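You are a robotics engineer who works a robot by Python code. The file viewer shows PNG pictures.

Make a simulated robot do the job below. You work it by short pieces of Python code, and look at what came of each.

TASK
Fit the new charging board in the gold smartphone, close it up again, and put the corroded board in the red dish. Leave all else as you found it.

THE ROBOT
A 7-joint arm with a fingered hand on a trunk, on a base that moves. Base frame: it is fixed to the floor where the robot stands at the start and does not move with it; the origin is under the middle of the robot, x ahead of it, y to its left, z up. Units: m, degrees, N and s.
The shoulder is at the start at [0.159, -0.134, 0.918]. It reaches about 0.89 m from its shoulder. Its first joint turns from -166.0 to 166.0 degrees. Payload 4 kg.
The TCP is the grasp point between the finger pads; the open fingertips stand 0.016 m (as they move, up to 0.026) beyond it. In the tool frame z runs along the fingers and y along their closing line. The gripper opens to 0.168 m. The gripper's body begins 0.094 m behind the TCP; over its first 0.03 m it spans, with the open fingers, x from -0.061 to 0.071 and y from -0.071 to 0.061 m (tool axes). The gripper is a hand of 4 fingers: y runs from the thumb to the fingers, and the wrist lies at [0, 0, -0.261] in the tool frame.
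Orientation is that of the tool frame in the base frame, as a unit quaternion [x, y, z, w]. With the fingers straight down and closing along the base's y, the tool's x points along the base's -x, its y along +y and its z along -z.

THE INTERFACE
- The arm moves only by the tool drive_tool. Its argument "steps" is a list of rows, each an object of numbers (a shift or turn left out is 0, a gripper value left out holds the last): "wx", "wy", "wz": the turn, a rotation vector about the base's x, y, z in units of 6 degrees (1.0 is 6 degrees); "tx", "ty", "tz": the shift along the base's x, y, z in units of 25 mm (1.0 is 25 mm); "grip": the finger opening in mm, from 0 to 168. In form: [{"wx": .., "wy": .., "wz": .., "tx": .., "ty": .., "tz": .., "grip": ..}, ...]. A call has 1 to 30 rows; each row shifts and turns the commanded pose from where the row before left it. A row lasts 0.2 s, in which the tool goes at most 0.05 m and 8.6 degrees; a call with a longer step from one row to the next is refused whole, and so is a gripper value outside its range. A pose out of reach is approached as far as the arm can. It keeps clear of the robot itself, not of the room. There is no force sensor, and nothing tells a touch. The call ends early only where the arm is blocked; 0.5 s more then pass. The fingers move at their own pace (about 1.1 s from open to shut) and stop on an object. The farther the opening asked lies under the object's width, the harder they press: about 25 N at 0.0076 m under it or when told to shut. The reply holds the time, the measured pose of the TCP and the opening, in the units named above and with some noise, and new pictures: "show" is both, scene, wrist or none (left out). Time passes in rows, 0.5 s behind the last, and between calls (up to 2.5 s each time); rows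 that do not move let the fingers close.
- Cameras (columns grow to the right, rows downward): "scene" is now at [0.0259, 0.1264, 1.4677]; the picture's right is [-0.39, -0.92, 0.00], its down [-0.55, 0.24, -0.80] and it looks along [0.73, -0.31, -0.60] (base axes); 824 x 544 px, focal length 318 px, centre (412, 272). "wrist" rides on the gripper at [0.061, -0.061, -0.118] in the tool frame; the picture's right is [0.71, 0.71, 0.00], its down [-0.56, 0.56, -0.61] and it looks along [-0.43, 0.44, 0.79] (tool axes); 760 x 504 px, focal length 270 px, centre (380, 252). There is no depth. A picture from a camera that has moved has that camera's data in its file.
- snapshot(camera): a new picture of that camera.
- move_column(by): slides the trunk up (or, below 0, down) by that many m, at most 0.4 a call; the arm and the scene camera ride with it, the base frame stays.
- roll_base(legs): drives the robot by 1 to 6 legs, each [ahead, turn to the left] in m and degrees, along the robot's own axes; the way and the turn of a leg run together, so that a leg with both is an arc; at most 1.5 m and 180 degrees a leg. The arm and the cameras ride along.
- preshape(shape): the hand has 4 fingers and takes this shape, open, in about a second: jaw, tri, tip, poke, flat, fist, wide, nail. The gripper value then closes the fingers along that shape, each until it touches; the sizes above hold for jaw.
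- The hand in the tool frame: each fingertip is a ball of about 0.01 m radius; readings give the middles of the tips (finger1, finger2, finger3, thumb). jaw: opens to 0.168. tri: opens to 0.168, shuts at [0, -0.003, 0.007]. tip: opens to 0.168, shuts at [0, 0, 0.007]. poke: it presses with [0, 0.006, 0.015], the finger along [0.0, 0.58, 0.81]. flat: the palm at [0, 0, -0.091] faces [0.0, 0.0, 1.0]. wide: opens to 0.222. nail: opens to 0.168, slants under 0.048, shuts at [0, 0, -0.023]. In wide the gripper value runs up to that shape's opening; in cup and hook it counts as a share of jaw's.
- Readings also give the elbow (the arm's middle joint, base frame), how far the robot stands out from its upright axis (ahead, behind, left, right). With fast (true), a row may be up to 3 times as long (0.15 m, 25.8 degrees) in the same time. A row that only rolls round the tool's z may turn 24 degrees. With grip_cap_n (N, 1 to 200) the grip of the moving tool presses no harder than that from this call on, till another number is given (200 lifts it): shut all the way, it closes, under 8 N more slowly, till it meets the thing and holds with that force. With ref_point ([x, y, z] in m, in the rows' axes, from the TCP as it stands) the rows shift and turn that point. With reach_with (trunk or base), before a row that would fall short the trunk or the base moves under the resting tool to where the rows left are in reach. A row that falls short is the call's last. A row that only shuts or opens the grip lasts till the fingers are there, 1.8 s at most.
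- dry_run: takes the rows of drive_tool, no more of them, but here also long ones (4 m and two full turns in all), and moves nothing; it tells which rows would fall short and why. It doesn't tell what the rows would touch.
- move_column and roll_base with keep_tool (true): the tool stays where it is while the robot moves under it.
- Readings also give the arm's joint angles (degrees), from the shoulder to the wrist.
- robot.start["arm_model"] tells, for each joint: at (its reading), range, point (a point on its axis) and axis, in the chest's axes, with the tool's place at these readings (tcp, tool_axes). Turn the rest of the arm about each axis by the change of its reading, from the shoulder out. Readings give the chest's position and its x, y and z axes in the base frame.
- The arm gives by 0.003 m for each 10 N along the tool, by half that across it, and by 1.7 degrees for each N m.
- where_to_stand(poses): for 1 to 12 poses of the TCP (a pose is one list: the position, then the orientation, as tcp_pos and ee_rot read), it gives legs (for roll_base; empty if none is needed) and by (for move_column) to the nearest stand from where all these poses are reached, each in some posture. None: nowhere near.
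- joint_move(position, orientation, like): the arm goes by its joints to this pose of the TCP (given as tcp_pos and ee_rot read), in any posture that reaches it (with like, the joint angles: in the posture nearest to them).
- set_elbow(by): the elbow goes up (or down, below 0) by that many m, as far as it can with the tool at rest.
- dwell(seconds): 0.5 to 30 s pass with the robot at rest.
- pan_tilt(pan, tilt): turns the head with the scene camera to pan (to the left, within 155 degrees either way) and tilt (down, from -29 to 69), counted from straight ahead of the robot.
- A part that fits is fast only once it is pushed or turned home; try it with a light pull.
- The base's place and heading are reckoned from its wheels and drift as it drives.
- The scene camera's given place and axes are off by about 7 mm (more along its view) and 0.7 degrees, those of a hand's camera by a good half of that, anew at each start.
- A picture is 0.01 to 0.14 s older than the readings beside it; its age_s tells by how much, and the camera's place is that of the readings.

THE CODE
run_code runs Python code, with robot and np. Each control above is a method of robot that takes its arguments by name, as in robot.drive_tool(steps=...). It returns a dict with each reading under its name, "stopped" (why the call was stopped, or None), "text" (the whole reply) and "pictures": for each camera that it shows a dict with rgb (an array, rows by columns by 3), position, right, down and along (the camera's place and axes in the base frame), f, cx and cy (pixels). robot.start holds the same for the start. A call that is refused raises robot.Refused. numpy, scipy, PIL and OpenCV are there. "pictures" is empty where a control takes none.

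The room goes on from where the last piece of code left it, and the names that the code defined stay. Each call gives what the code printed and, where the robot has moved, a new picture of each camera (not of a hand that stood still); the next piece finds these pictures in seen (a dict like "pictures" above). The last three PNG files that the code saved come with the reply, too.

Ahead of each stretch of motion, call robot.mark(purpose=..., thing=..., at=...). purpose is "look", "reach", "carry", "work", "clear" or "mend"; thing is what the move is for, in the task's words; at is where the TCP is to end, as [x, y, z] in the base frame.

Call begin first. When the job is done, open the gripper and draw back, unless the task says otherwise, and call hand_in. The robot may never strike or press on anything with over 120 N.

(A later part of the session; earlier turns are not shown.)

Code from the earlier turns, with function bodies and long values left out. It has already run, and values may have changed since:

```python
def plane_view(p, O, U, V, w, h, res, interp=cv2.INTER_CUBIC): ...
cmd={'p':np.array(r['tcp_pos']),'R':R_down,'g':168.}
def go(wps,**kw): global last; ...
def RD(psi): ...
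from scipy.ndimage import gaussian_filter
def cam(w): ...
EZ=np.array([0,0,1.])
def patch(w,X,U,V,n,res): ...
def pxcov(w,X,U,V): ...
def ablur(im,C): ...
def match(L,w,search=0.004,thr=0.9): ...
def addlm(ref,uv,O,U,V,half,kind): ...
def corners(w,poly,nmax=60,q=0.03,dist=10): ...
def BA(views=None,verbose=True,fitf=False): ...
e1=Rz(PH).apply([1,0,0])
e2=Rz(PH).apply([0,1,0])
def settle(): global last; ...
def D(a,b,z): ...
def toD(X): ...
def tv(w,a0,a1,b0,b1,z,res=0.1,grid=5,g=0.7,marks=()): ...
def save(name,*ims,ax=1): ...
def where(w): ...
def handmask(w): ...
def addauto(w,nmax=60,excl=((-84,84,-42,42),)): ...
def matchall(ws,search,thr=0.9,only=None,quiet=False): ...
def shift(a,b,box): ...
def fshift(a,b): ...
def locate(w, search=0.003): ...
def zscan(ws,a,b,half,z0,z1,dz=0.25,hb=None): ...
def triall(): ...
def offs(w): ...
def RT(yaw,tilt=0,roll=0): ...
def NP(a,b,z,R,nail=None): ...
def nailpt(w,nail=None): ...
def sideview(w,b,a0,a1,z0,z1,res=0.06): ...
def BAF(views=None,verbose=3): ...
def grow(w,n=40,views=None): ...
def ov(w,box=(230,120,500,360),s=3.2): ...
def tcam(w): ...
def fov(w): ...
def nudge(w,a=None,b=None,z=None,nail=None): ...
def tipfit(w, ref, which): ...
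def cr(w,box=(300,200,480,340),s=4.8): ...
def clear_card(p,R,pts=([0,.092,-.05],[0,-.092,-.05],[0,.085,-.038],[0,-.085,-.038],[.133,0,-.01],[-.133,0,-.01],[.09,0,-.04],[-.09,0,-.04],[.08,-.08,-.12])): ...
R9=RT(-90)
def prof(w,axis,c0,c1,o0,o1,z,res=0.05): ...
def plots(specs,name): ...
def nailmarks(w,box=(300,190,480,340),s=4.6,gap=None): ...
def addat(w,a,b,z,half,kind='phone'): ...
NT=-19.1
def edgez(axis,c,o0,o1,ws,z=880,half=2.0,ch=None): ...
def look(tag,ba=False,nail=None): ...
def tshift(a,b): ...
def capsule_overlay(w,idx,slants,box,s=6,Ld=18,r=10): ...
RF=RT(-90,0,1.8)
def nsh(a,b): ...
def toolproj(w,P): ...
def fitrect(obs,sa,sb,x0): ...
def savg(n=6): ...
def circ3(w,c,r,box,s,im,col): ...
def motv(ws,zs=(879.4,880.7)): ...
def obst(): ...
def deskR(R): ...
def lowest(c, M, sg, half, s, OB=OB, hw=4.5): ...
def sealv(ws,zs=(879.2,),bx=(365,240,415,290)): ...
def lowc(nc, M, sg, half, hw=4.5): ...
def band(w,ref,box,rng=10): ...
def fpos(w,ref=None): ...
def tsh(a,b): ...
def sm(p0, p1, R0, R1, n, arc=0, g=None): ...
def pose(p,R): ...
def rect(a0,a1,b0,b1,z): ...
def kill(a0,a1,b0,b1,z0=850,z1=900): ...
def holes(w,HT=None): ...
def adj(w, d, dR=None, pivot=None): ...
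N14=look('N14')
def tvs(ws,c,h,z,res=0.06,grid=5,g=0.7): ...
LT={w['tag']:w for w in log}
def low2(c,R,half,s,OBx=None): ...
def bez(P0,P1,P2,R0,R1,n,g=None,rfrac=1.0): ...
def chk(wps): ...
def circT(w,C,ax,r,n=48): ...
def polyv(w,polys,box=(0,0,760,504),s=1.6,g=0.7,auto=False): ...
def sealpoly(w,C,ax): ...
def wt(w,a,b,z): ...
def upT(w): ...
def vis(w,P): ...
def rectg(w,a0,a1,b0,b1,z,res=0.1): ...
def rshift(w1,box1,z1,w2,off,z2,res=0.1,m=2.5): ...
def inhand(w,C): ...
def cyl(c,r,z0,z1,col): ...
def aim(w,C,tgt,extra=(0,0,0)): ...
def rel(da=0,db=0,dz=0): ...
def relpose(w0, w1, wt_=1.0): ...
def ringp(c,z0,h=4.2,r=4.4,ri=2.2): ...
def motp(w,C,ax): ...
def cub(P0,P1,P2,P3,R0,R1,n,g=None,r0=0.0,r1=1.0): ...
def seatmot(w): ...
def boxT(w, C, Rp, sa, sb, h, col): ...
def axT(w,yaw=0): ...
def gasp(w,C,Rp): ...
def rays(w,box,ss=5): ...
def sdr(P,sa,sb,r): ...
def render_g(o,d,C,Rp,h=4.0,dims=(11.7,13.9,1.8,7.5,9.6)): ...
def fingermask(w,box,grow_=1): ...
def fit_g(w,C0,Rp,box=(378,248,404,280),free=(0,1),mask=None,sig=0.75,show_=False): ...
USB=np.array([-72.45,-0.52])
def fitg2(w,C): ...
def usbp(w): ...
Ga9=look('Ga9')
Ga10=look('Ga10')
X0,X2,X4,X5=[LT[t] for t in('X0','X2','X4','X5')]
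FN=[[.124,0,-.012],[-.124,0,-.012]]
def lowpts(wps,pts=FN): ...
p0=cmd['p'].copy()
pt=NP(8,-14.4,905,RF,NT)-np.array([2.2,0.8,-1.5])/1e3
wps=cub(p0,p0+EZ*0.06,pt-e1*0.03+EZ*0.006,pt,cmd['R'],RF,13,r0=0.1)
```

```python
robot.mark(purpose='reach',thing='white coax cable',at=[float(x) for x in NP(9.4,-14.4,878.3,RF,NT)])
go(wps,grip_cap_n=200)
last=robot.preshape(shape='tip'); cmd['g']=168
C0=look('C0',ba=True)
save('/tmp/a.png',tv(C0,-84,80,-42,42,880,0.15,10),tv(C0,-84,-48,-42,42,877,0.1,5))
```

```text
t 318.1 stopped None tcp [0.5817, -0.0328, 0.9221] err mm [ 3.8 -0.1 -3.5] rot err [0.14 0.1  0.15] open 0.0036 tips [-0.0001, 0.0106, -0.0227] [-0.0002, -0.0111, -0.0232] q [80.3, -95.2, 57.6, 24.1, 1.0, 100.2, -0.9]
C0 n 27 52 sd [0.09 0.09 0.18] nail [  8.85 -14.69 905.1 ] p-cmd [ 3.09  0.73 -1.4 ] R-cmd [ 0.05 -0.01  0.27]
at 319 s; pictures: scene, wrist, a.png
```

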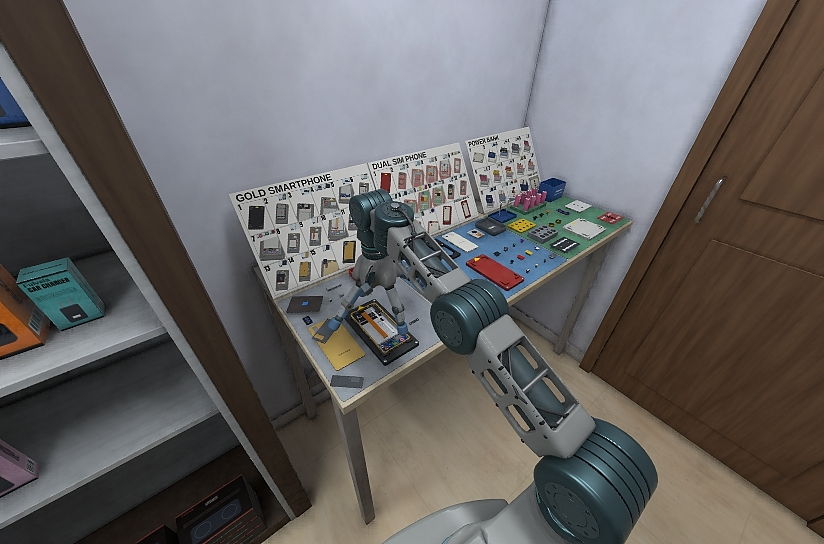

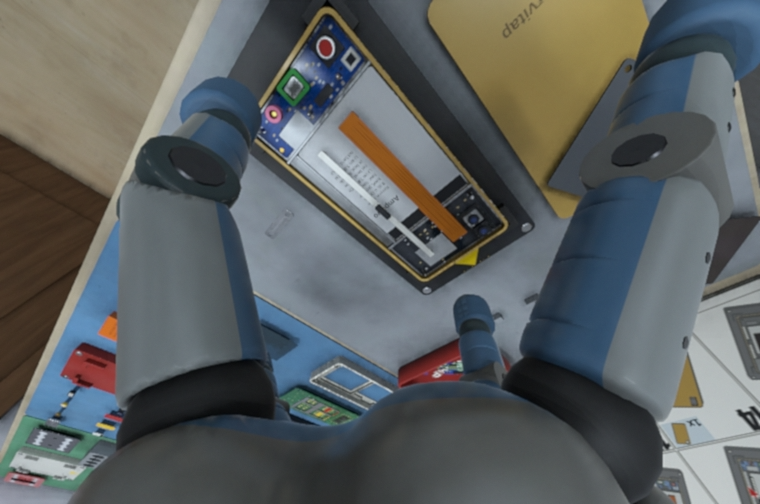

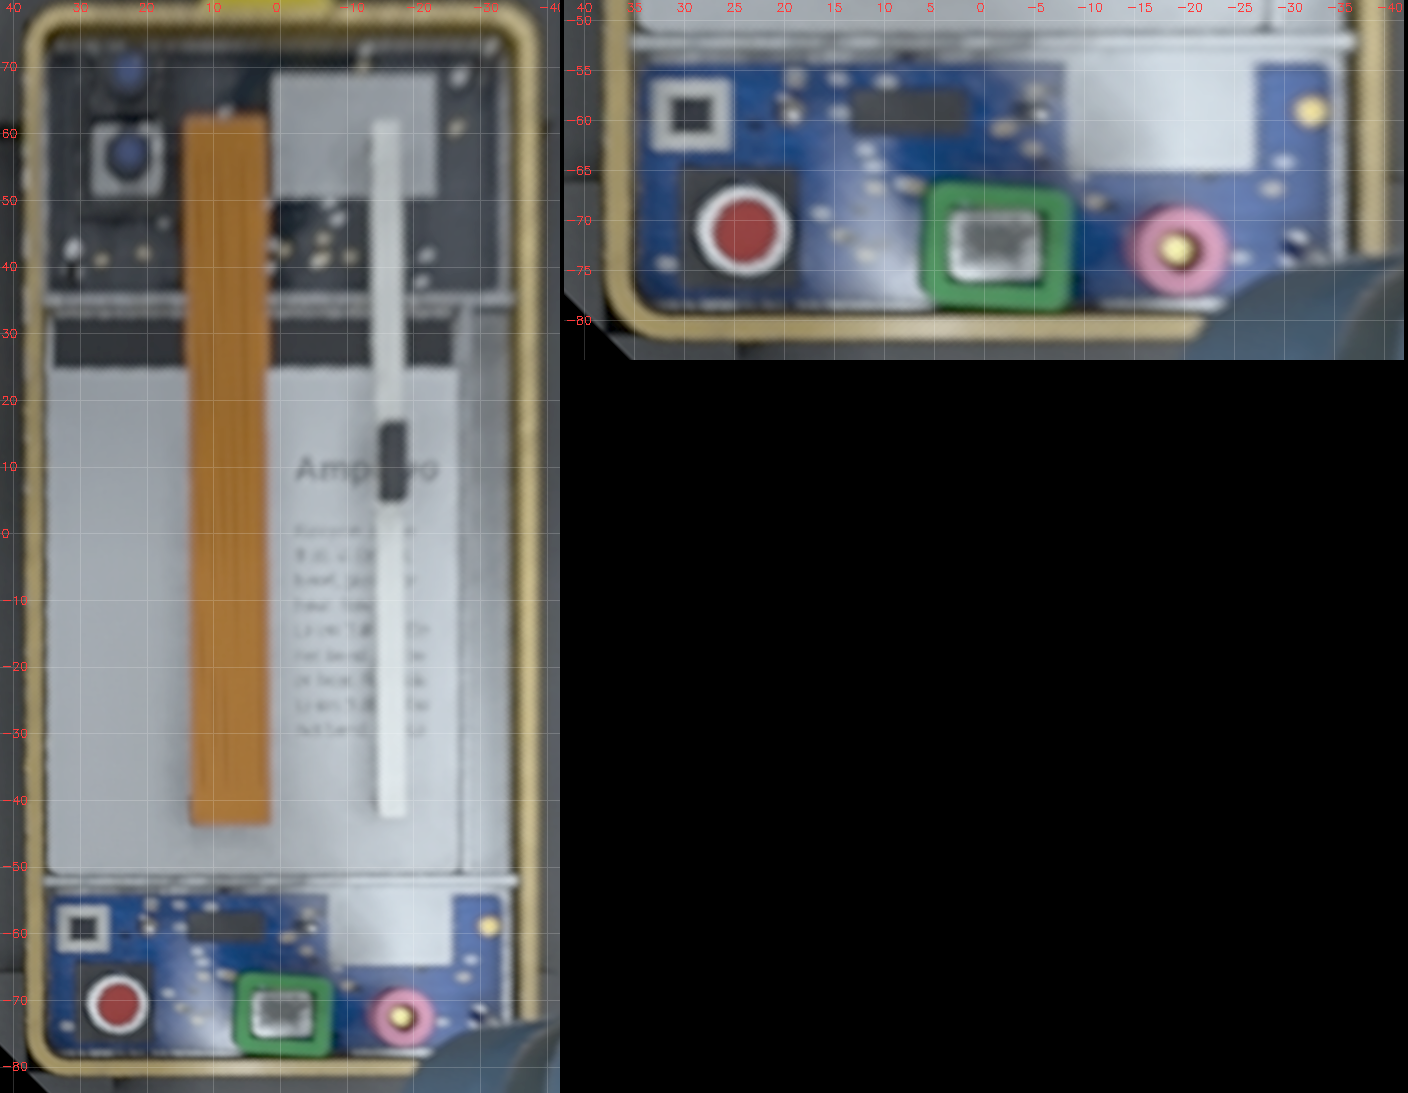

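```python
bxc=(270,120,500,330)
save('/tmp/a.png',*[polyv(LT[t],[],bxc,3) for t in('X2','X3')])
save('/tmp/b.png',*[polyv(LT[t],[],bxc,3) for t in('X4','X5')])
for t in('X1','X2','X3','X4','X5'):
    w=LT[t]; print(t,np.round(nailpt(w,NT),2),np.round((w['R']*R9.inv()).as_rotvec(degrees=True),2),np.round(w['tips']*1e3,1).tolist())
save('/tmp/c.png',tv(C0,30,55,-42,-22,877,0.06,5),tv(X5,30,55,-42,-22,877,0.06,5),tv(C0,-70,-45,-42,-22,877,0.06,5),tv(N14,-70,-45,-42,-22,877,0.06,5))
```

```text
X1 [ -8.34 -30.53 876.61] [-0.07  0.13  0.04] [[123.7, -0.3, -13.7], [-1.2, 55.0, 7.0], [-123.6, 0.0, -12.1], [-0.5, -56.4, 5.2]]
X2 [ -8.41 -30.53 876.57] [-0.03  0.11  0.  ] [[107.6, 0.1, 0.0], [0.4, 49.3, 6.1], [-98.3, -0.5, 4.2], [-0.1, -49.8, 6.7]]
X3 [ -7.9  -31.12 885.62] [-0.02  0.12  0.03] [[108.8, -0.2, -0.7], [-0.4, 49.1, 7.5], [-97.9, 0.4, 4.9], [0.1, -49.4, 5.4]]
X4 [  9.47 -14.22 878.2 ] [-0.57  1.58 -0.  ] [[108.8, -0.2, -0.7], [-0.2, 49.8, 5.7], [-97.9, 0.4, 4.9], [-0.1, -49.6, 5.5]]
X5 [  9.61 -13.71 897.  ] [-0.49  1.55  0.08] [[123.8, 0.2, -12.5], [-0.6, 55.3, 7.0], [-124.1, -0.1, -13.0], [0.0, -54.9, 6.8]]
at 319 s; pictures: a.png, b.png, c.png
```

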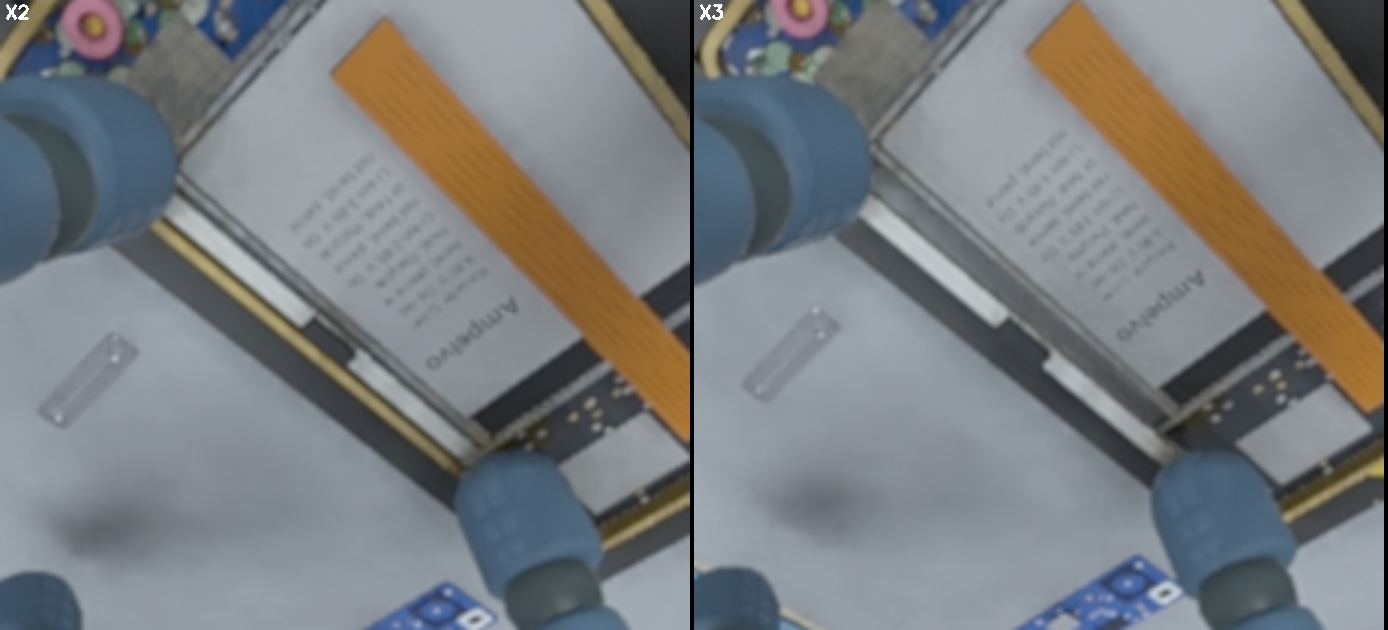

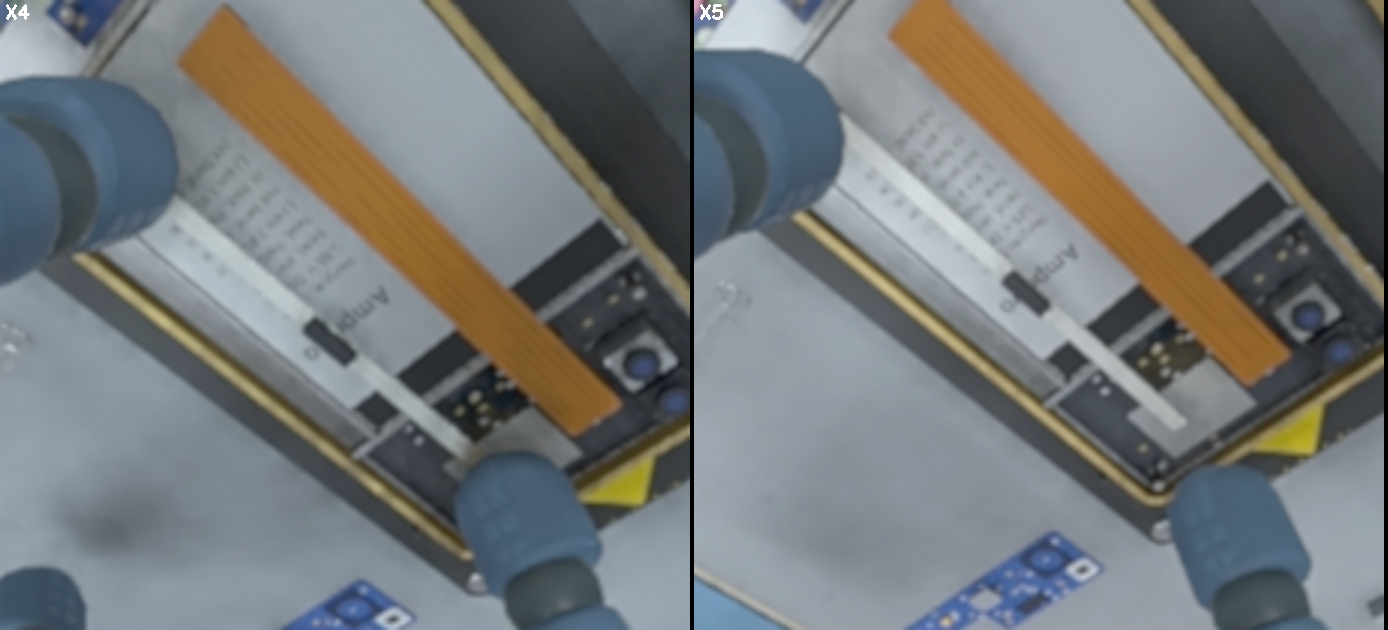

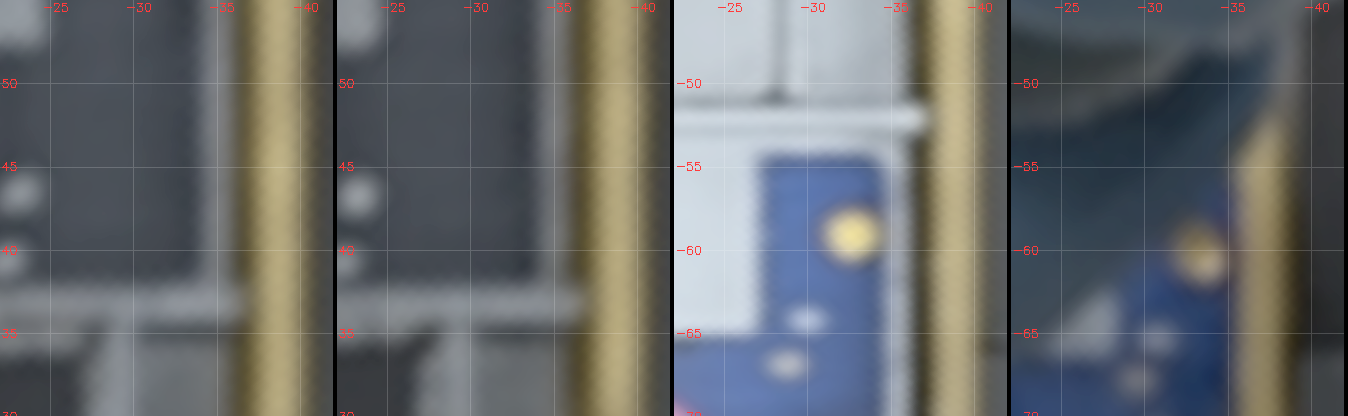

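```python
X1,X3=LT['X1'],LT['X3']
def prof_b(w,a0,a1,b0,b1,z,res=0.05):
    im=plane_view(cam(w),D(a1,b1,z),-e2,-e1,(b1-b0)/1e3+1e-9,(a1-a0)/1e3+1e-9,res/1e3).astype(float); return b1-np.arange(im.shape[1])*res,im.mean(0)
def prof_a(w,a0,a1,b0,b1,z,res=0.05):
    im=plane_view(cam(w),D(a1,b1,z),-e2,-e1,(b1-b0)/1e3+1e-9,(a1-a0)/1e3+1e-9,res/1e3).astype(float); return a1-np.arange(im.shape[0])*res,im.mean(1)
def edges(x,p,k=2,sep=1.5,f=lambda p:p.mean(1)):
    g=np.gradient(gaussian_filter(f(p),3)); out=[]; g2=abs(g).copy()
    for i in range(k):
        j=g2.argmax(); out.append((round(x[j],2),round(g[j],2))); g2[abs(x-x[j])<sep]=0
    return sorted(out)
for w in(X4,X5,C0):
    print(w['tag'],np.round(toD(cam(w)['position'])),'fin a',edges(*prof_a(w,0,22,-17.2,-15.8,883.6)),'fin b',edges(*prof_b(w,7,9,-22,-11,883.6)),'far b',edges(*prof_b(w,27,31,-22,-11,880.4)),'near b',edges(*prof_b(w,-22,-16,-22,-11,881.8)))
save('/tmp/a.png',*[tv(w,-46,66,-24,-8,881,0.12,5) for w in(X4,X5,C0)],*[tv(w,-64,48,-41,-25,879.4,0.12,5) for w in(X0,X1,X2)])
```

```text
X4 [ -47.   45. 1013.] fin a [(np.float64(3.1), np.float64(4.33)), (np.float64(15.2), np.float64(-4.44))] fin b [(np.float64(-17.95), np.float64(3.27)), (np.float64(-13.95), np.float64(-3.71))] far b [(np.float64(-18.75), np.float64(-4.13)), (np.float64(-14.0), np.float64(3.99))] near b [(np.float64(-18.55), np.float64(-1.17)), (np.float64(-14.45), np.float64(3.48))]
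X5 [ -47.   45. 1032.] fin a [(np.float64(3.5), np.float64(4.31)), (np.float64(15.3), np.float64(-4.28))] fin b [(np.float64(-17.75), np.float64(3.6)), (np.float64(-13.35), np.float64(-2.28))] far b [(np.float64(-18.35), np.float64(-4.65)), (np.float64(-13.5), np.float64(4.41))] near b [(np.float64(-17.75), np.float64(-1.82)), (np.float64(-13.7), np.float64(3.29))]
C0 [ -48.   44. 1040.] fin a [(np.float64(3.7), np.float64(4.22)), (np.float64(15.55), np.float64(-3.94))] fin b [(np.float64(-18.05), np.float64(2.47)), (np.float64(-13.55), np.float64(-2.72))] far b [(np.float64(-18.4), np.float64(-4.53)), (np.float64(-13.55), np.float64(4.39))] near b [(np.float64(-17.9), np.float64(-1.73)), (np.float64(-13.9), np.float64(3.15))]
at 319 s; pictures: a.png
```

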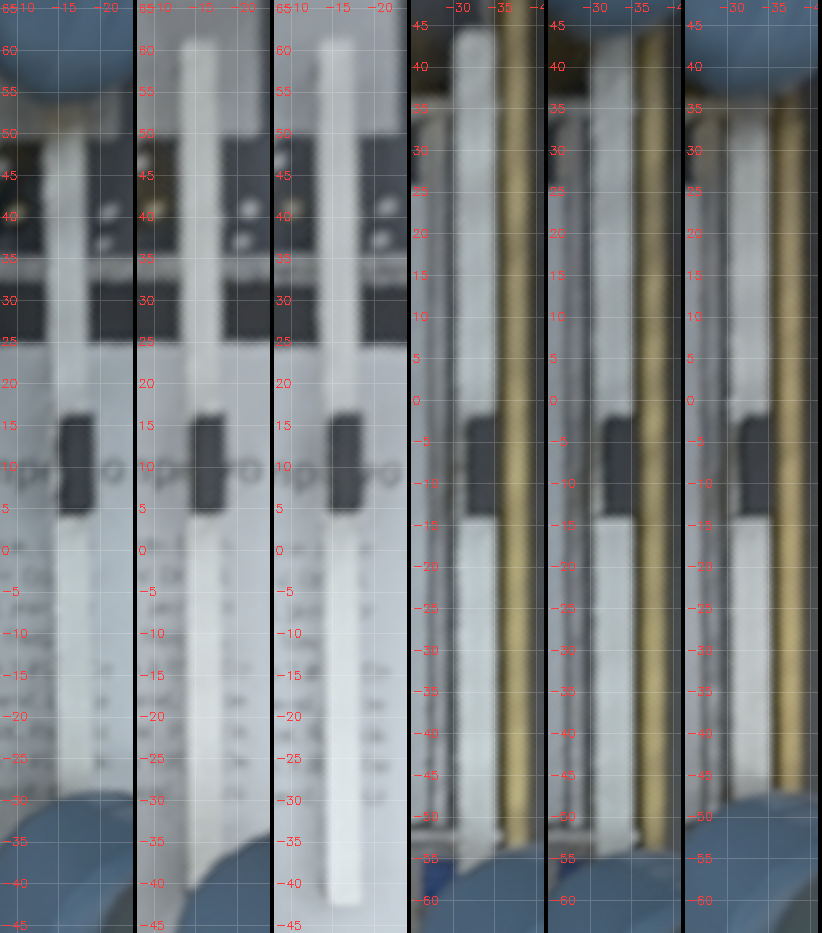

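```python
go([dict(p=nudge(C0,9.6,-14.1,897,NT),g=92,n=3),dict(p=nudge(C0,9.6,-14.1,880.5,NT),n=3)])
C1=look('C1')
save('/tmp/a.png',*[polyv(w,[],bxc,3) for w in(C1,X4)])
```

```text
t 320.7 stopped None tcp [0.5813, -0.031, 0.8989] err mm [ 2.9  0.9 -2.1] rot err [0.07 0.01 0.31] open 0.0769 tips [-0.0001, 0.044, 0.0045] [0.0003, -0.0467, 0.0047] q [83.0, -98.1, 59.5, 25.4, 0.7, 96.9, -0.7]
C1 n 35 43 sd [0.09 0.09 0.11] nail [  8.85 -13.1  881.17] p-cmd [ 2.12  1.51 -0.72] R-cmd [0.05 0.01 0.27]
at 321 s; pictures: scene, wrist, a.png
```

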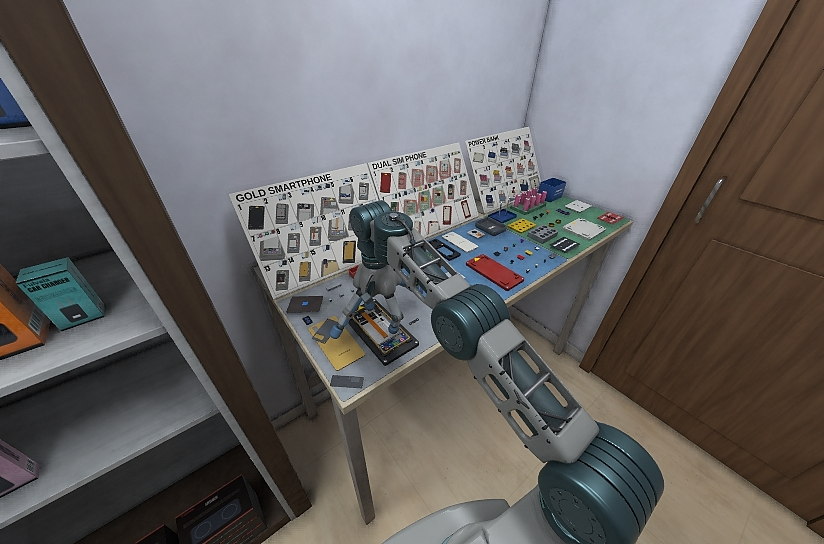

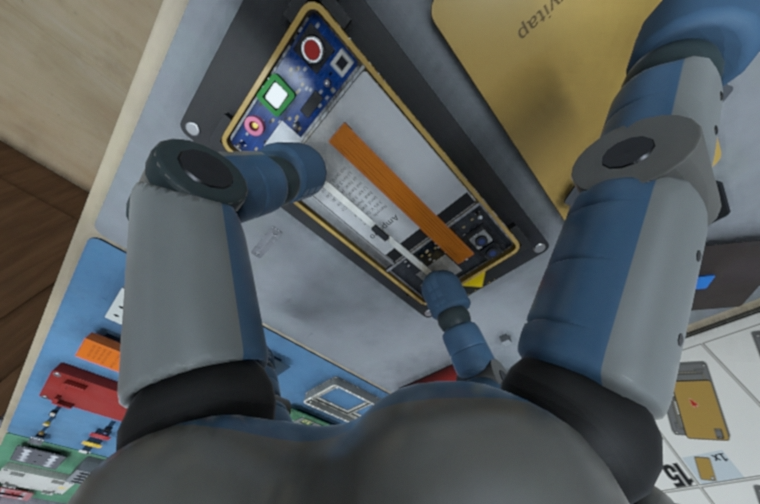

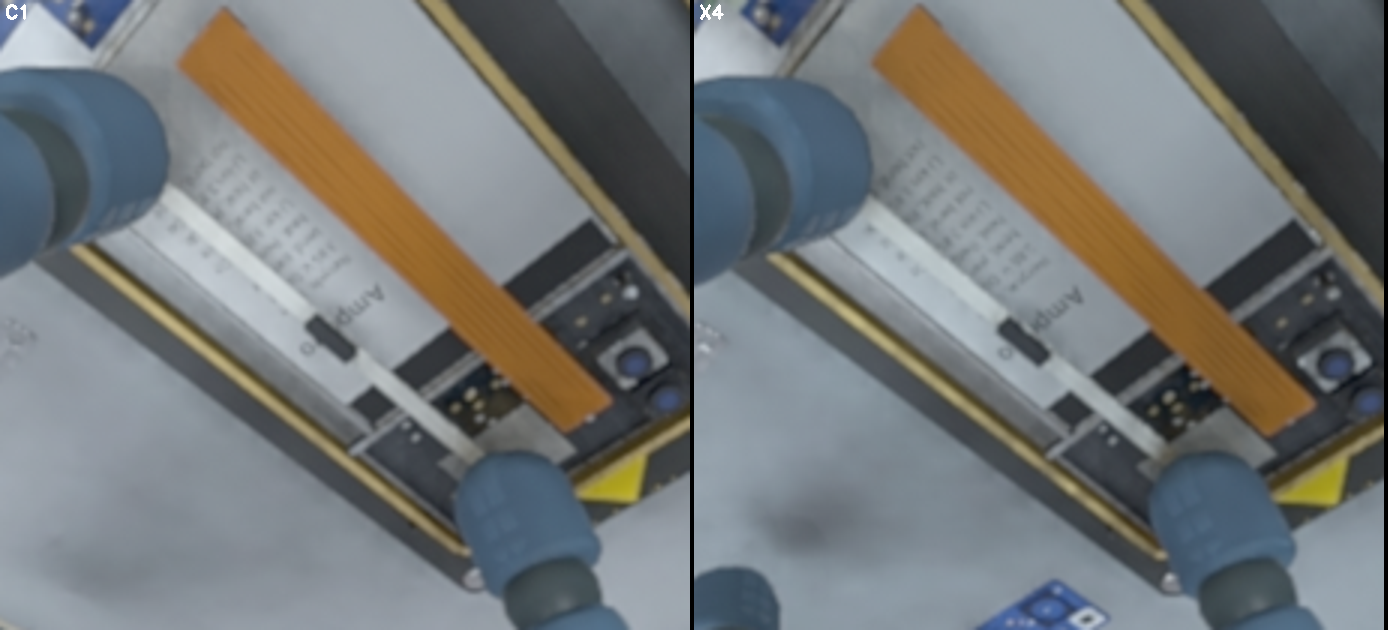

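```python
r=robot.snapshot(camera='wrist'); print(r['text'])
print(last['fingertips'])
for w in(C0,C1):
    print(w['tag'],'fin a',edges(*prof_a(w,0,22,-17.2,-15.8,883.6)),'far b',edges(*prof_b(w,27,31,-22,-11,880.4)),'near b',edges(*prof_b(w,-22,-16,-22,-11,881.8)))
def band2(w,ref,rng=25): return [(np.round(d,1),round(c,2)) for d,c in(band(w,ref,(295,140,332,200),rng),band(w,ref,(418,266,462,300),rng))]
print(band2(C1,X4),band2(X1,X4),band2(X5,X4))
```

```text
taken
[[0.1215, 0.0004, -0.0108], [-0.0001, 0.044, 0.0045], [-0.1211, -0.0006, -0.0097], [0.0003, -0.0467, 0.0047]]
C0 fin a [(np.float64(3.7), np.float64(4.22)), (np.float64(15.55), np.float64(-3.94))] far b [(np.float64(-18.4), np.float64(-4.53)), (np.float64(-13.55), np.float64(4.39))] near b [(np.float64(-17.9), np.float64(-1.73)), (np.float64(-13.9), np.float64(3.15))]
C1 fin a [(np.float64(3.55), np.float64(4.37)), (np.float64(15.5), np.float64(-3.72))] far b [(np.float64(-18.35), np.float64(-4.53)), (np.float64(-13.65), np.float64(4.23))] near b [(np.float64(-17.95), np.float64(-1.62)), (np.float64(-13.9), np.float64(3.54))]
[(array([-2.8, -2.9]), 0.81), (array([-0.9, -1. ]), 0.92)] [(array([-10.3,  -9.3]), 0.33), (array([14.8, 13.9]), 0.38)] [(array([-9.2, -8.7]), 0.72), (array([ -3.9, -17.8]), 0.42)]
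at 321 s; pictures: none, as the robot has not moved
```

```python
go([dict(p=rel(0.6,-0.8,3.5),g=95,n=1),dict(n=3)])
C2=look('C2'); print(last['fingertips'],band2(C2,X4))
save('/tmp/a.png',*[tv(w,-84,-48,-42,42,877,0.1,5) for w in(C0,C2)],ax=0)
```

```text
t 321.9 stopped None tcp [0.5814, -0.031, 0.9038] err mm [ 2.2  1.6 -0.7] rot err [0.07 0.01 0.31] open 0.0944 tips [-0.0006, 0.0561, 0.0064] [0.0001, -0.0573, 0.0065] q [82.4, -97.4, 59.2, 25.3, 0.7, 97.3, -0.8]
C2 n 41 50 sd [0.08 0.09 0.12] nail [  9.56 -13.79 884.3 ] p-cmd [ 2.21  1.64 -1.1 ] R-cmd [0.05 0.03 0.28]
[[0.1239, 0.0009, -0.0124], [-0.0006, 0.0561, 0.0064], [-0.124, -0.0001, -0.013], [0.0001, -0.0573, 0.0065]] [(array([-11.7, -10.4]), 0.67), (array([-1.9, -5.7]), 0.56)]
at 322 s; pictures: scene, wrist, a.png
```

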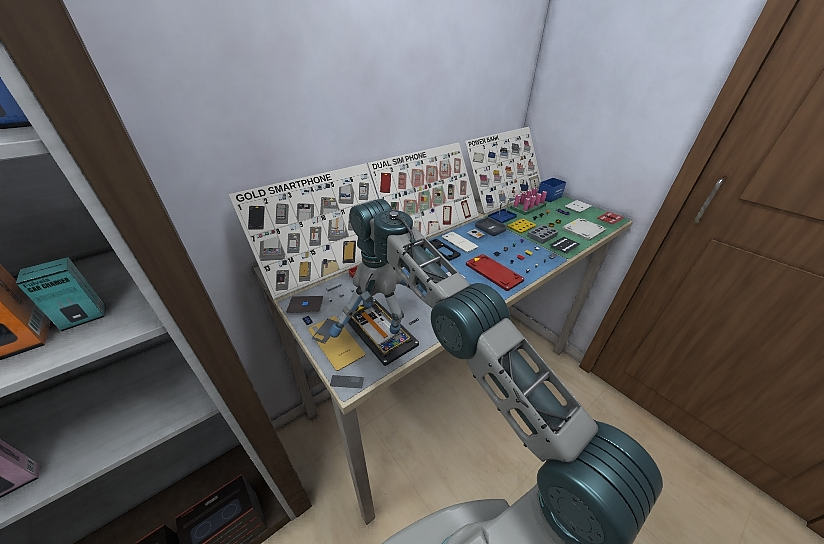

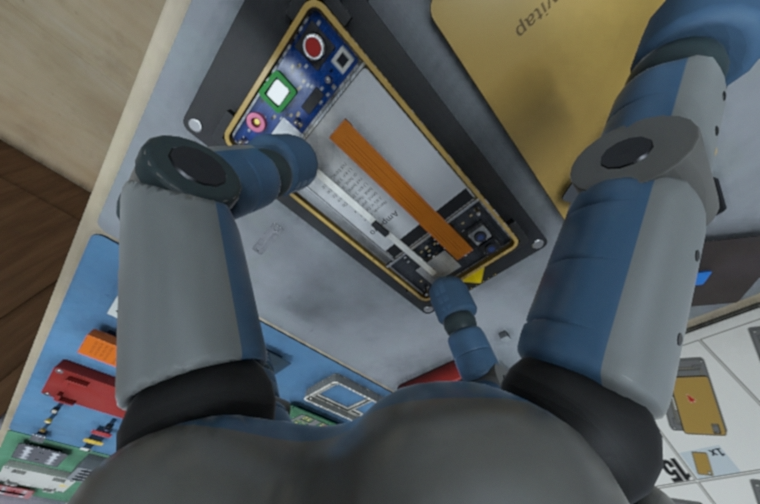

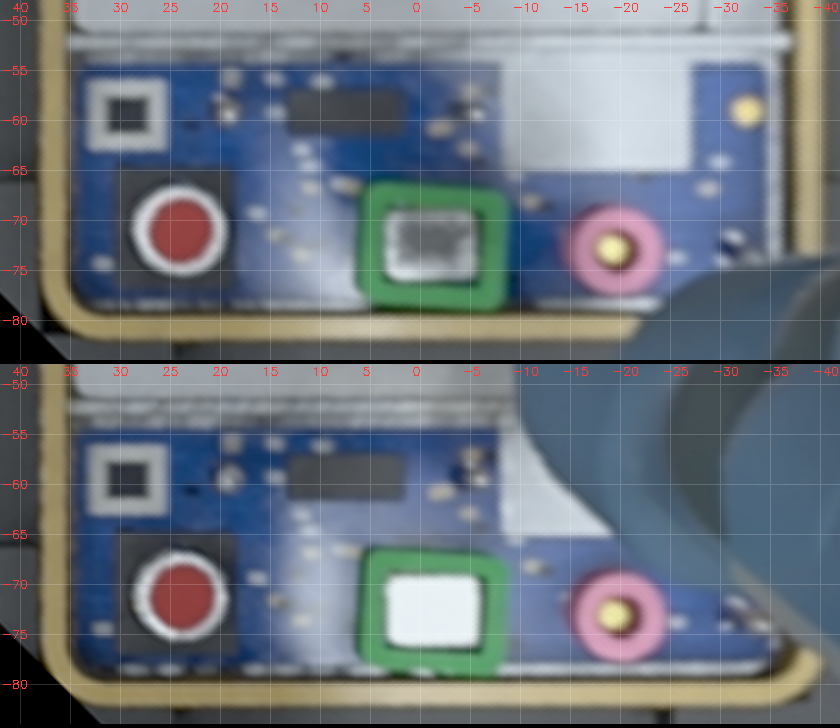

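```python
go([dict(p=nudge(C2,9.7,-14.2,877.2,NT),n=3)])
C3=look('C3'); print(last['fingertips'])
```

```text
t 322.8 stopped None tcp [0.5818, -0.0313, 0.8962] err mm [ 2.3  1.6 -1.2] rot err [0.07 0.01 0.31] open 0.0945 tips [-0.0006, 0.0561, 0.0064] [-0.0003, -0.0568, 0.0068] q [82.7, -97.6, 59.8, 25.6, 0.8, 96.4, -1.0]
C3 n 37 43 sd [0.08 0.08 0.11] nail [ 10.4  -15.06 877.27] p-cmd [ 3.11  0.99 -1.02] R-cmd [0.05 0.04 0.26]
[[0.1239, 0.0009, -0.0124], [-0.0006, 0.0561, 0.0064], [-0.124, -0.0001, -0.013], [-0.0003, -0.0568, 0.0068]]
at 323 s; pictures: scene, wrist
```

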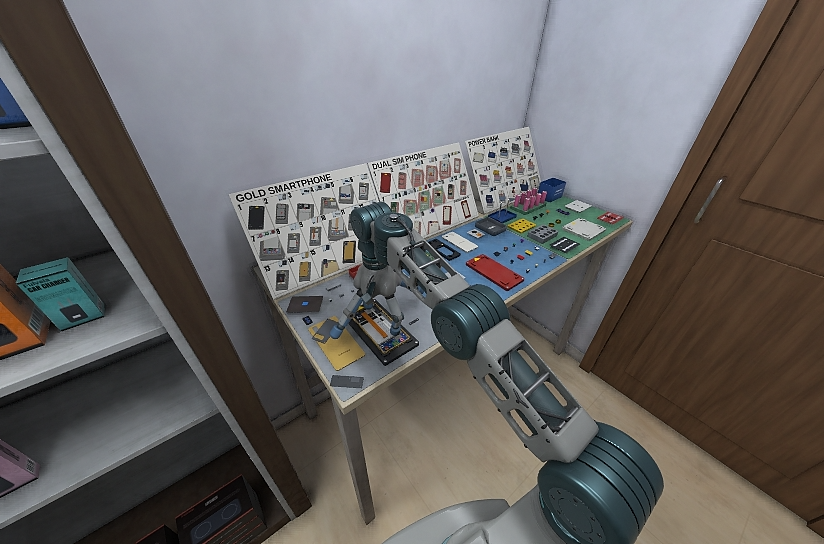

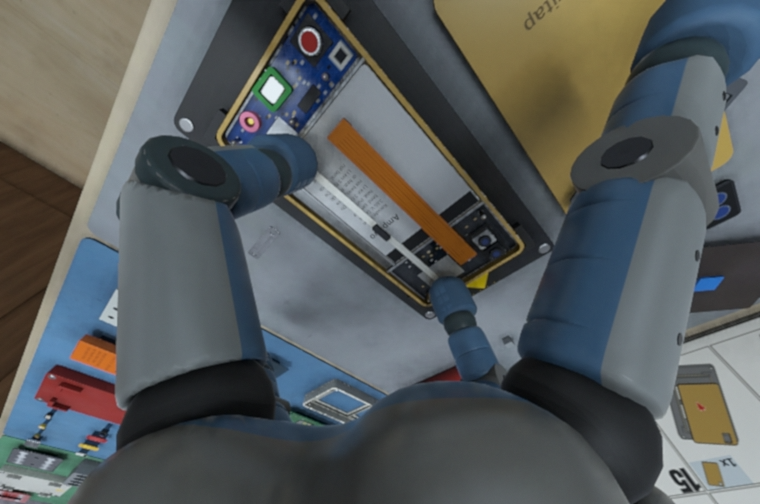

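```python
go([dict(p=rel(-0.3,0.6,0),n=1),dict(g=85,n=1),dict(g=77,n=1),dict(n=3)])
C4=look('C4'); print(last['fingertips'],band2(C4,X4))
def coaxm(w,dz=0):
    return dict(fin=edges(*prof_a(w,0,22,-17.2,-15.8,883.6+dz)),far=edges(*prof_b(w,27,31,-22,-11,880.4+dz)),near=edges(*prof_b(w,-22,-16,-22,-11,881.8+dz)))
print(coaxm(C4))
for box in[(372,222,394,245),(335,188,362,215),(395,242,416,266)]: print(shift(X4,C4,box),shift(X3,X4,box),shift(X2,X3,box))
save('/tmp/a.png',*[polyv(w,[],bxc,3) for w in(C4,X4)])
```

```text
t 324.6 stopped None tcp [0.5813, -0.0312, 0.8961] err mm [ 2.3  1.2 -1.3] rot err [0.07 0.01 0.31] open 0.0811 tips [-0.0003, 0.0489, 0.0065] [-0.0003, -0.0499, 0.007] q [83.1, -98.0, 59.7, 25.7, 0.8, 96.4, -0.9]
C4 n 37 42 sd [0.08 0.09 0.11] nail [  9.3  -14.34 877.76] p-cmd [ 2.29  0.9  -0.54] R-cmd [0.04 0.01 0.27]
[[0.1045, -0.0005, 0.0015], [-0.0003, 0.0489, 0.0065], [-0.1037, 0.0003, 0.0019], [-0.0003, -0.0499, 0.007]] [(array([-0.5, -0.7]), 0.87), (array([0.7, 0.2]), 0.87)]
{'fin': [(np.float64(3.0), np.float64(3.03)), (np.float64(14.7), np.float64(-2.53))], 'far': [(np.float64(-17.4), np.float64(-4.67)), (np.float64(-12.7), np.float64(4.26))], 'near': [(np.float64(-17.0), np.float64(-1.7)), (np.float64(-12.95), np.float64(3.61))]}
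(array([ 1.46, -1.62]), 0.97) (array([ 0.38, -0.23]), 0.5) (array([ 0.22, -0.12]), 0.48)
(array([ 1.55, -1.92]), 0.94) (array([ 0.1 , -0.11]), 0.64) (array([5.47, 4.79]), 0.69)
(array([ 1.35, -0.87]), 0.98) (array([-0.1 , -0.14]), 0.76) (array([0.43, 0.41]), 0.56)
at 325 s; pictures: scene, wrist, a.png
```

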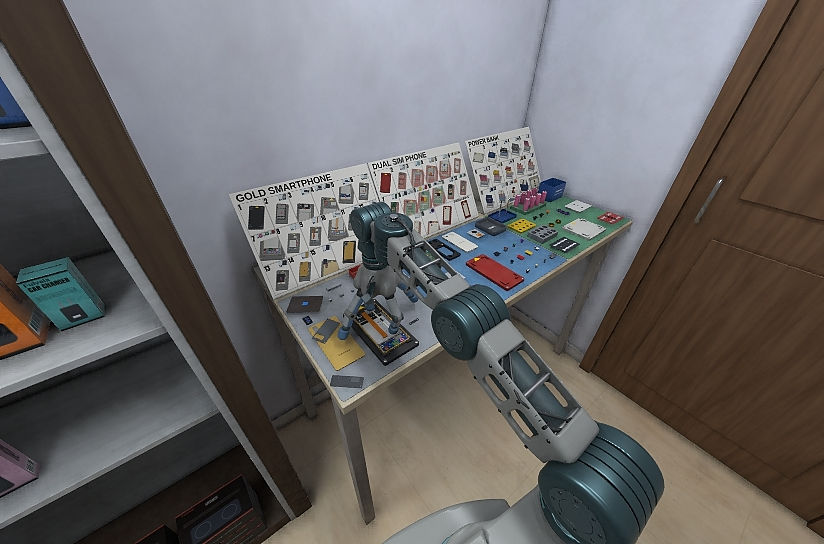

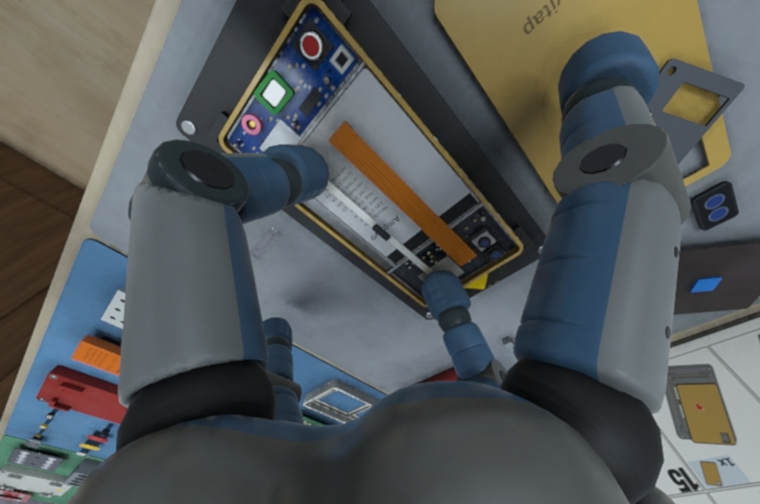

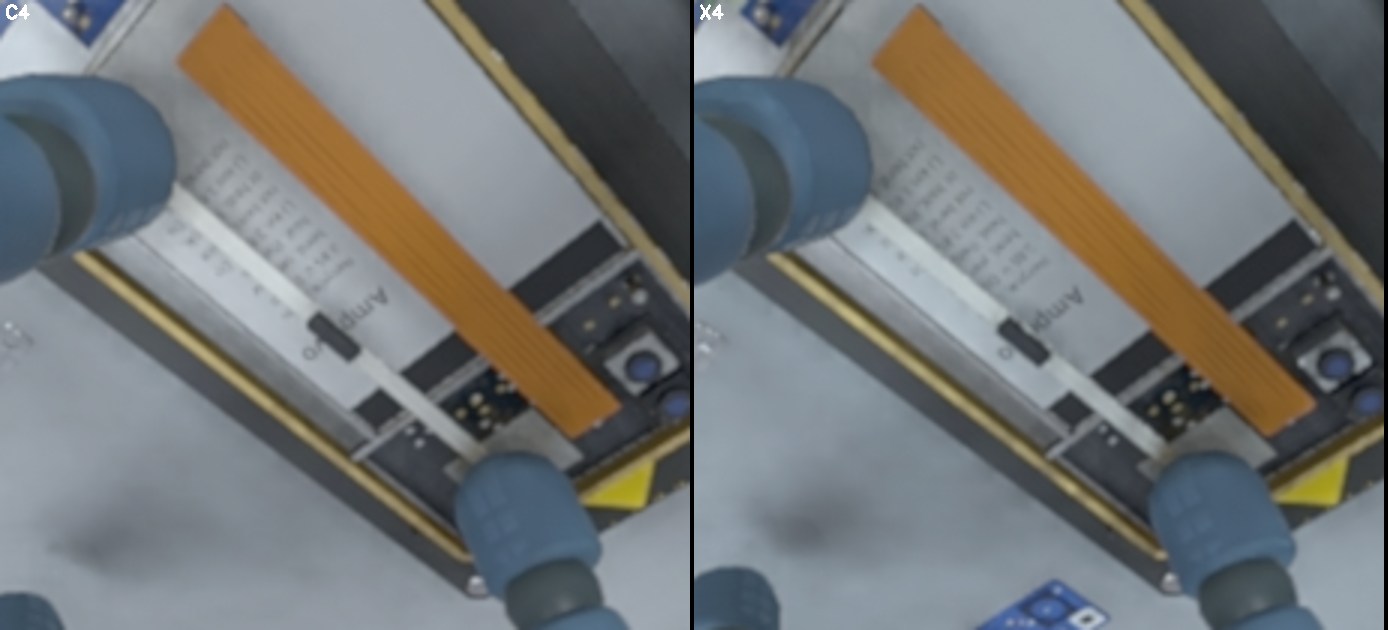

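```python
robot.mark(purpose='carry',thing='white coax cable',at=[float(x) for x in NP(-8.4,-31.5,877,R9,NT)])
p0=cmd['p'].copy(); pt=NP(-8.45,-31.5,882.5,R9,NT)-np.array([2.3,0.7,-0.6])/1e3
go(cub(p0,p0+EZ*0.011,pt+EZ*0.006,pt,cmd['R'],R9,7,r0=0.2,r1=0.8))
C5=look('C5'); print(last['fingertips'],band2(C5,X3))
def coaxT(w,ref=X2,z=879.4):
    # cable edges as if the hand were at the reference pose
    v=dict(w); v['p']=ref['p']; v['R']=ref['R']
    fin=edges(*prof_a(v,-18,1,-34.5,-33,882)); far=edges(*prof_b(v,18,30,-36.2,-27.5,z)); near=edges(*prof_b(v,-42,-28,-36.2,-27.5,z))
    return [[float(e[0]) for e in q] for q in(fin,far,near)]
for w in(X2,X3,X4,C4,C5): print(w['tag'],coaxT(w))
save('/tmp/a.png',*[polyv(w,[],bxc,3) for w in(C5,X3)])
```

```text
t 326.3 stopped None tcp [0.5687, -0.0521, 0.9011] err mm [ 3.1  1.4 -1.1] rot err [-0.02  0.16  0.31] open 0.0811 tips [-0.0003, 0.0489, 0.0065] [-0.0003, -0.0499, 0.007] q [91.1, -103.7, 58.3, 26.7, 0.4, 95.0, -3.0]
C5 n 39 45 sd [0.09 0.08 0.16] nail [ -7.93 -31.05 883.02] p-cmd [ 2.73  1.29 -0.08] R-cmd [-0.05  0.12  0.25]
[[0.0983, -0.0003, 0.0055], [-0.0003, 0.0489, 0.0065], [-0.0983, -0.0003, 0.0047], [-0.0003, -0.0499, 0.007]] [(array([-0.3, -0.9]), 0.49), (array([0.6, 1. ]), 0.81)]
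X2 [[-15.1, -2.7], [-35.0, -30.35], [-35.2, -30.6]]
X3 [[-15.0, -2.55], [-34.95, -30.25], [-35.1, -30.6]]
X4 [[-14.7, -2.75], [-34.9, -30.0], [-34.85, -30.75]]
C4 [[-11.2, -9.6], [-33.9, -29.15], [-33.2, -29.2]]
C5 [[-12.15, -10.25], [-33.75, -29.05], [-33.35, -29.05]]
at 326 s; pictures: scene, wrist, a.png
```

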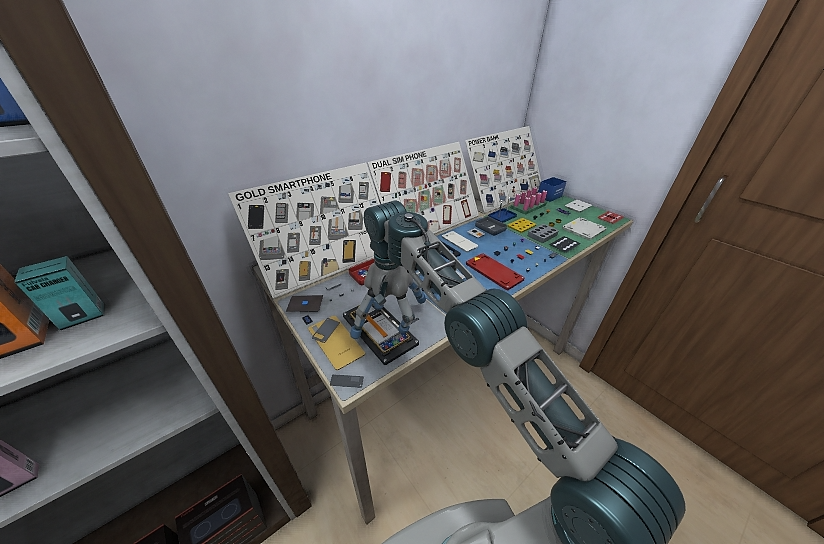

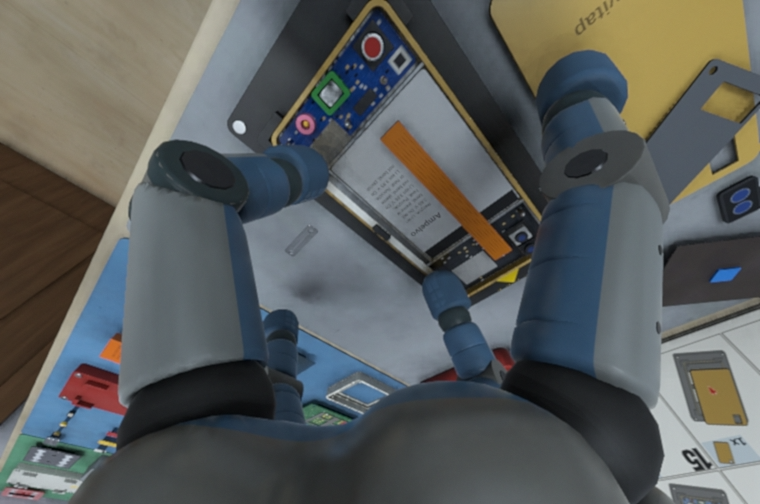

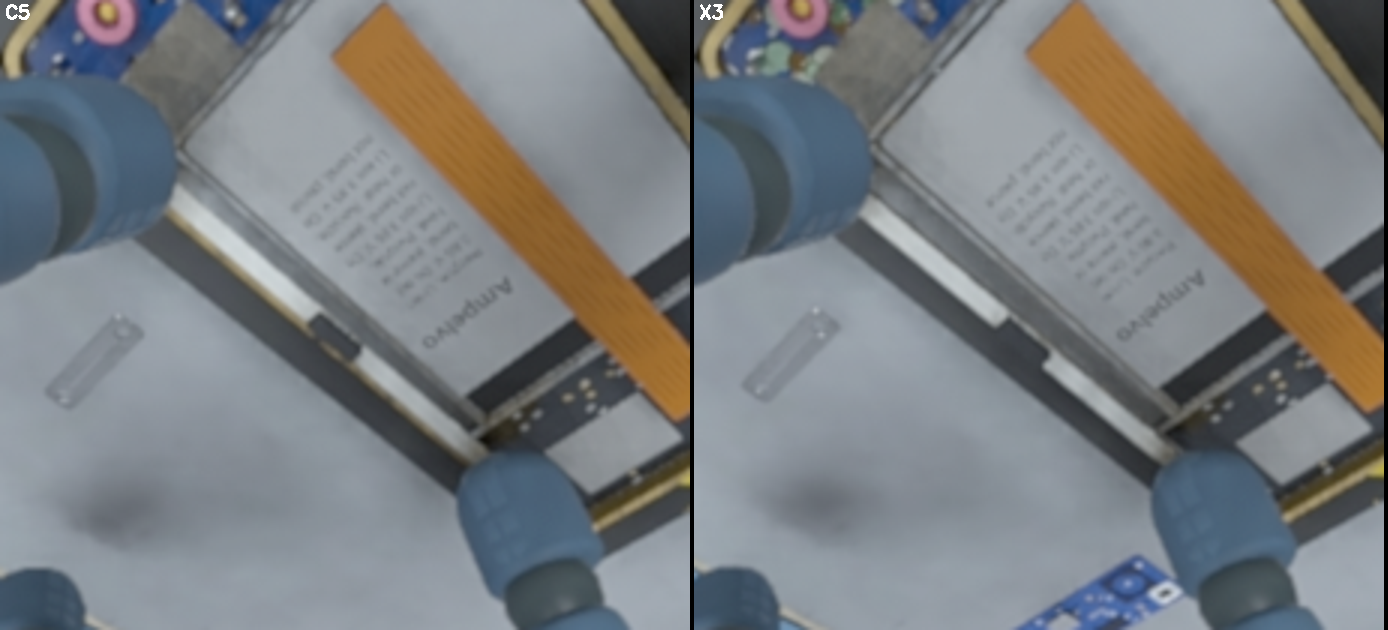

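```python
def asref(w,ref): v=dict(w); v['p']=ref['p']; v['R']=ref['R']; return v
for w,b in((X2,-32.6),(X3,-32.6),(C4,-31.2),(C5,-31.2)): print(w['tag'],edges(*prof_a(asref(w,X2),-19,2,b-0.8,b+0.8,882),sep=5))
go([dict(p=nudge(C5,-8.5,-31.65,879.3,NT),n=2)])
C6=look('C6')
def coaxW(w,z): return [np.mean([e[0] for e in q]).round(2) for q in(edges(*prof_a(w,-19,2,-33.5,-32,z+2.6),sep=5),edges(*prof_b(w,18,30,-36,-28,z),sep=3),edges(*prof_b(w,-42,-28,-36,-28,z),sep=3))]
print(coaxW(X2,879.4),coaxW(C6,879.4+nailpt(C6,NT)[2]-877.3))
```

```text
X2 [(np.float64(-15.15), np.float64(4.45)), (np.float64(-2.9), np.float64(-3.73))]
X3 [(np.float64(-15.0), np.float64(4.19)), (np.float64(-2.8), np.float64(-4.25))]
C4 [(np.float64(-15.3), np.float64(5.09)), (np.float64(-3.0), np.float64(-4.27))]
C5 [(np.float64(-15.1), np.float64(4.69)), (np.float64(-2.85), np.float64(-3.36))]
t 327.0 stopped None tcp [0.5679, -0.0546, 0.8977] err mm [ 2.7 -0.4 -0.8] rot err [-0.02  0.16  0.31] open 0.0811 tips [-0.0003, 0.0489, 0.0065] [-0.0003, -0.0499, 0.007] q [91.7, -104.1, 58.6, 27.0, 0.4, 94.5, -3.1]
C6 n 35 42 sd [0.1  0.07 0.17] nail [ -8.92 -32.29 879.22] p-cmd [ 2.5   0.57 -0.16] R-cmd [-0.08  0.17  0.21]
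[np.float64(-9.02), np.float64(-32.67), np.float64(-32.9)] [np.float64(-9.05), np.float64(-33.22), np.float64(-33.22)]
at 327 s; pictures: scene, wrist
```

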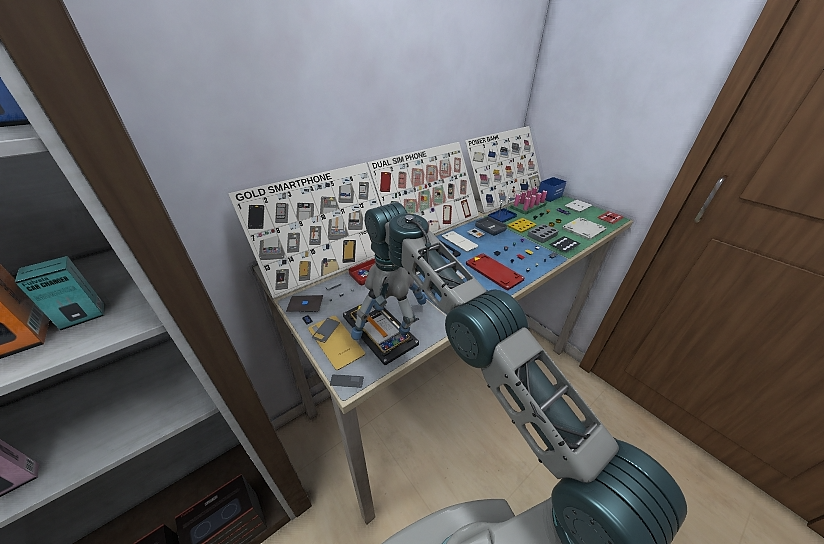

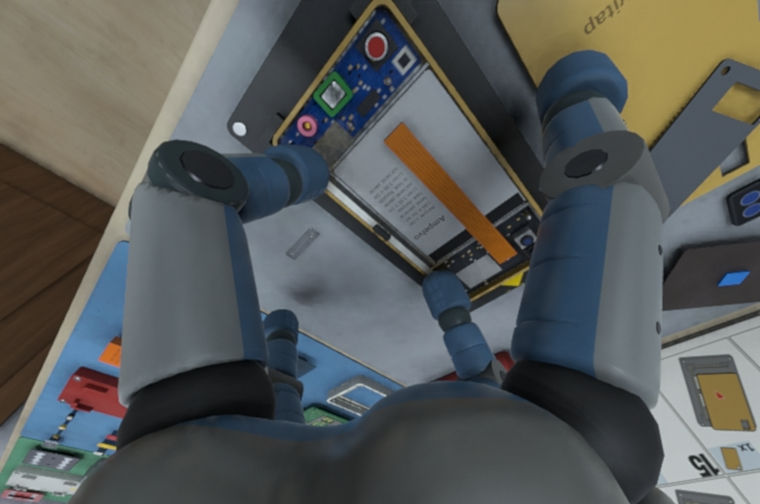

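```python
go([dict(p=rel(0,0.25,-0.7),n=1)])
C7=look('C7'); print(coaxW(C7,879.4+nailpt(C7,NT)[2]-877.3))
```

```text
t 327.3 stopped None tcp [0.5679, -0.0547, 0.8975] err mm [ 2.7 -0.7 -0.3] rot err [-0.02  0.16  0.31] open 0.0811 tips [-0.0003, 0.0489, 0.0065] [-0.0003, -0.0499, 0.007] q [91.8, -104.2, 58.7, 27.0, 0.4, 94.4, -3.1]
C7 n 35 42 sd [0.1  0.07 0.17] nail [ -8.88 -32.24 879.05] p-cmd [2.57 0.38 0.36] R-cmd [-0.06  0.11  0.22]
[np.float64(-8.95), np.float64(-33.17), np.float64(-33.17)]
at 327 s; pictures: scene, wrist
```

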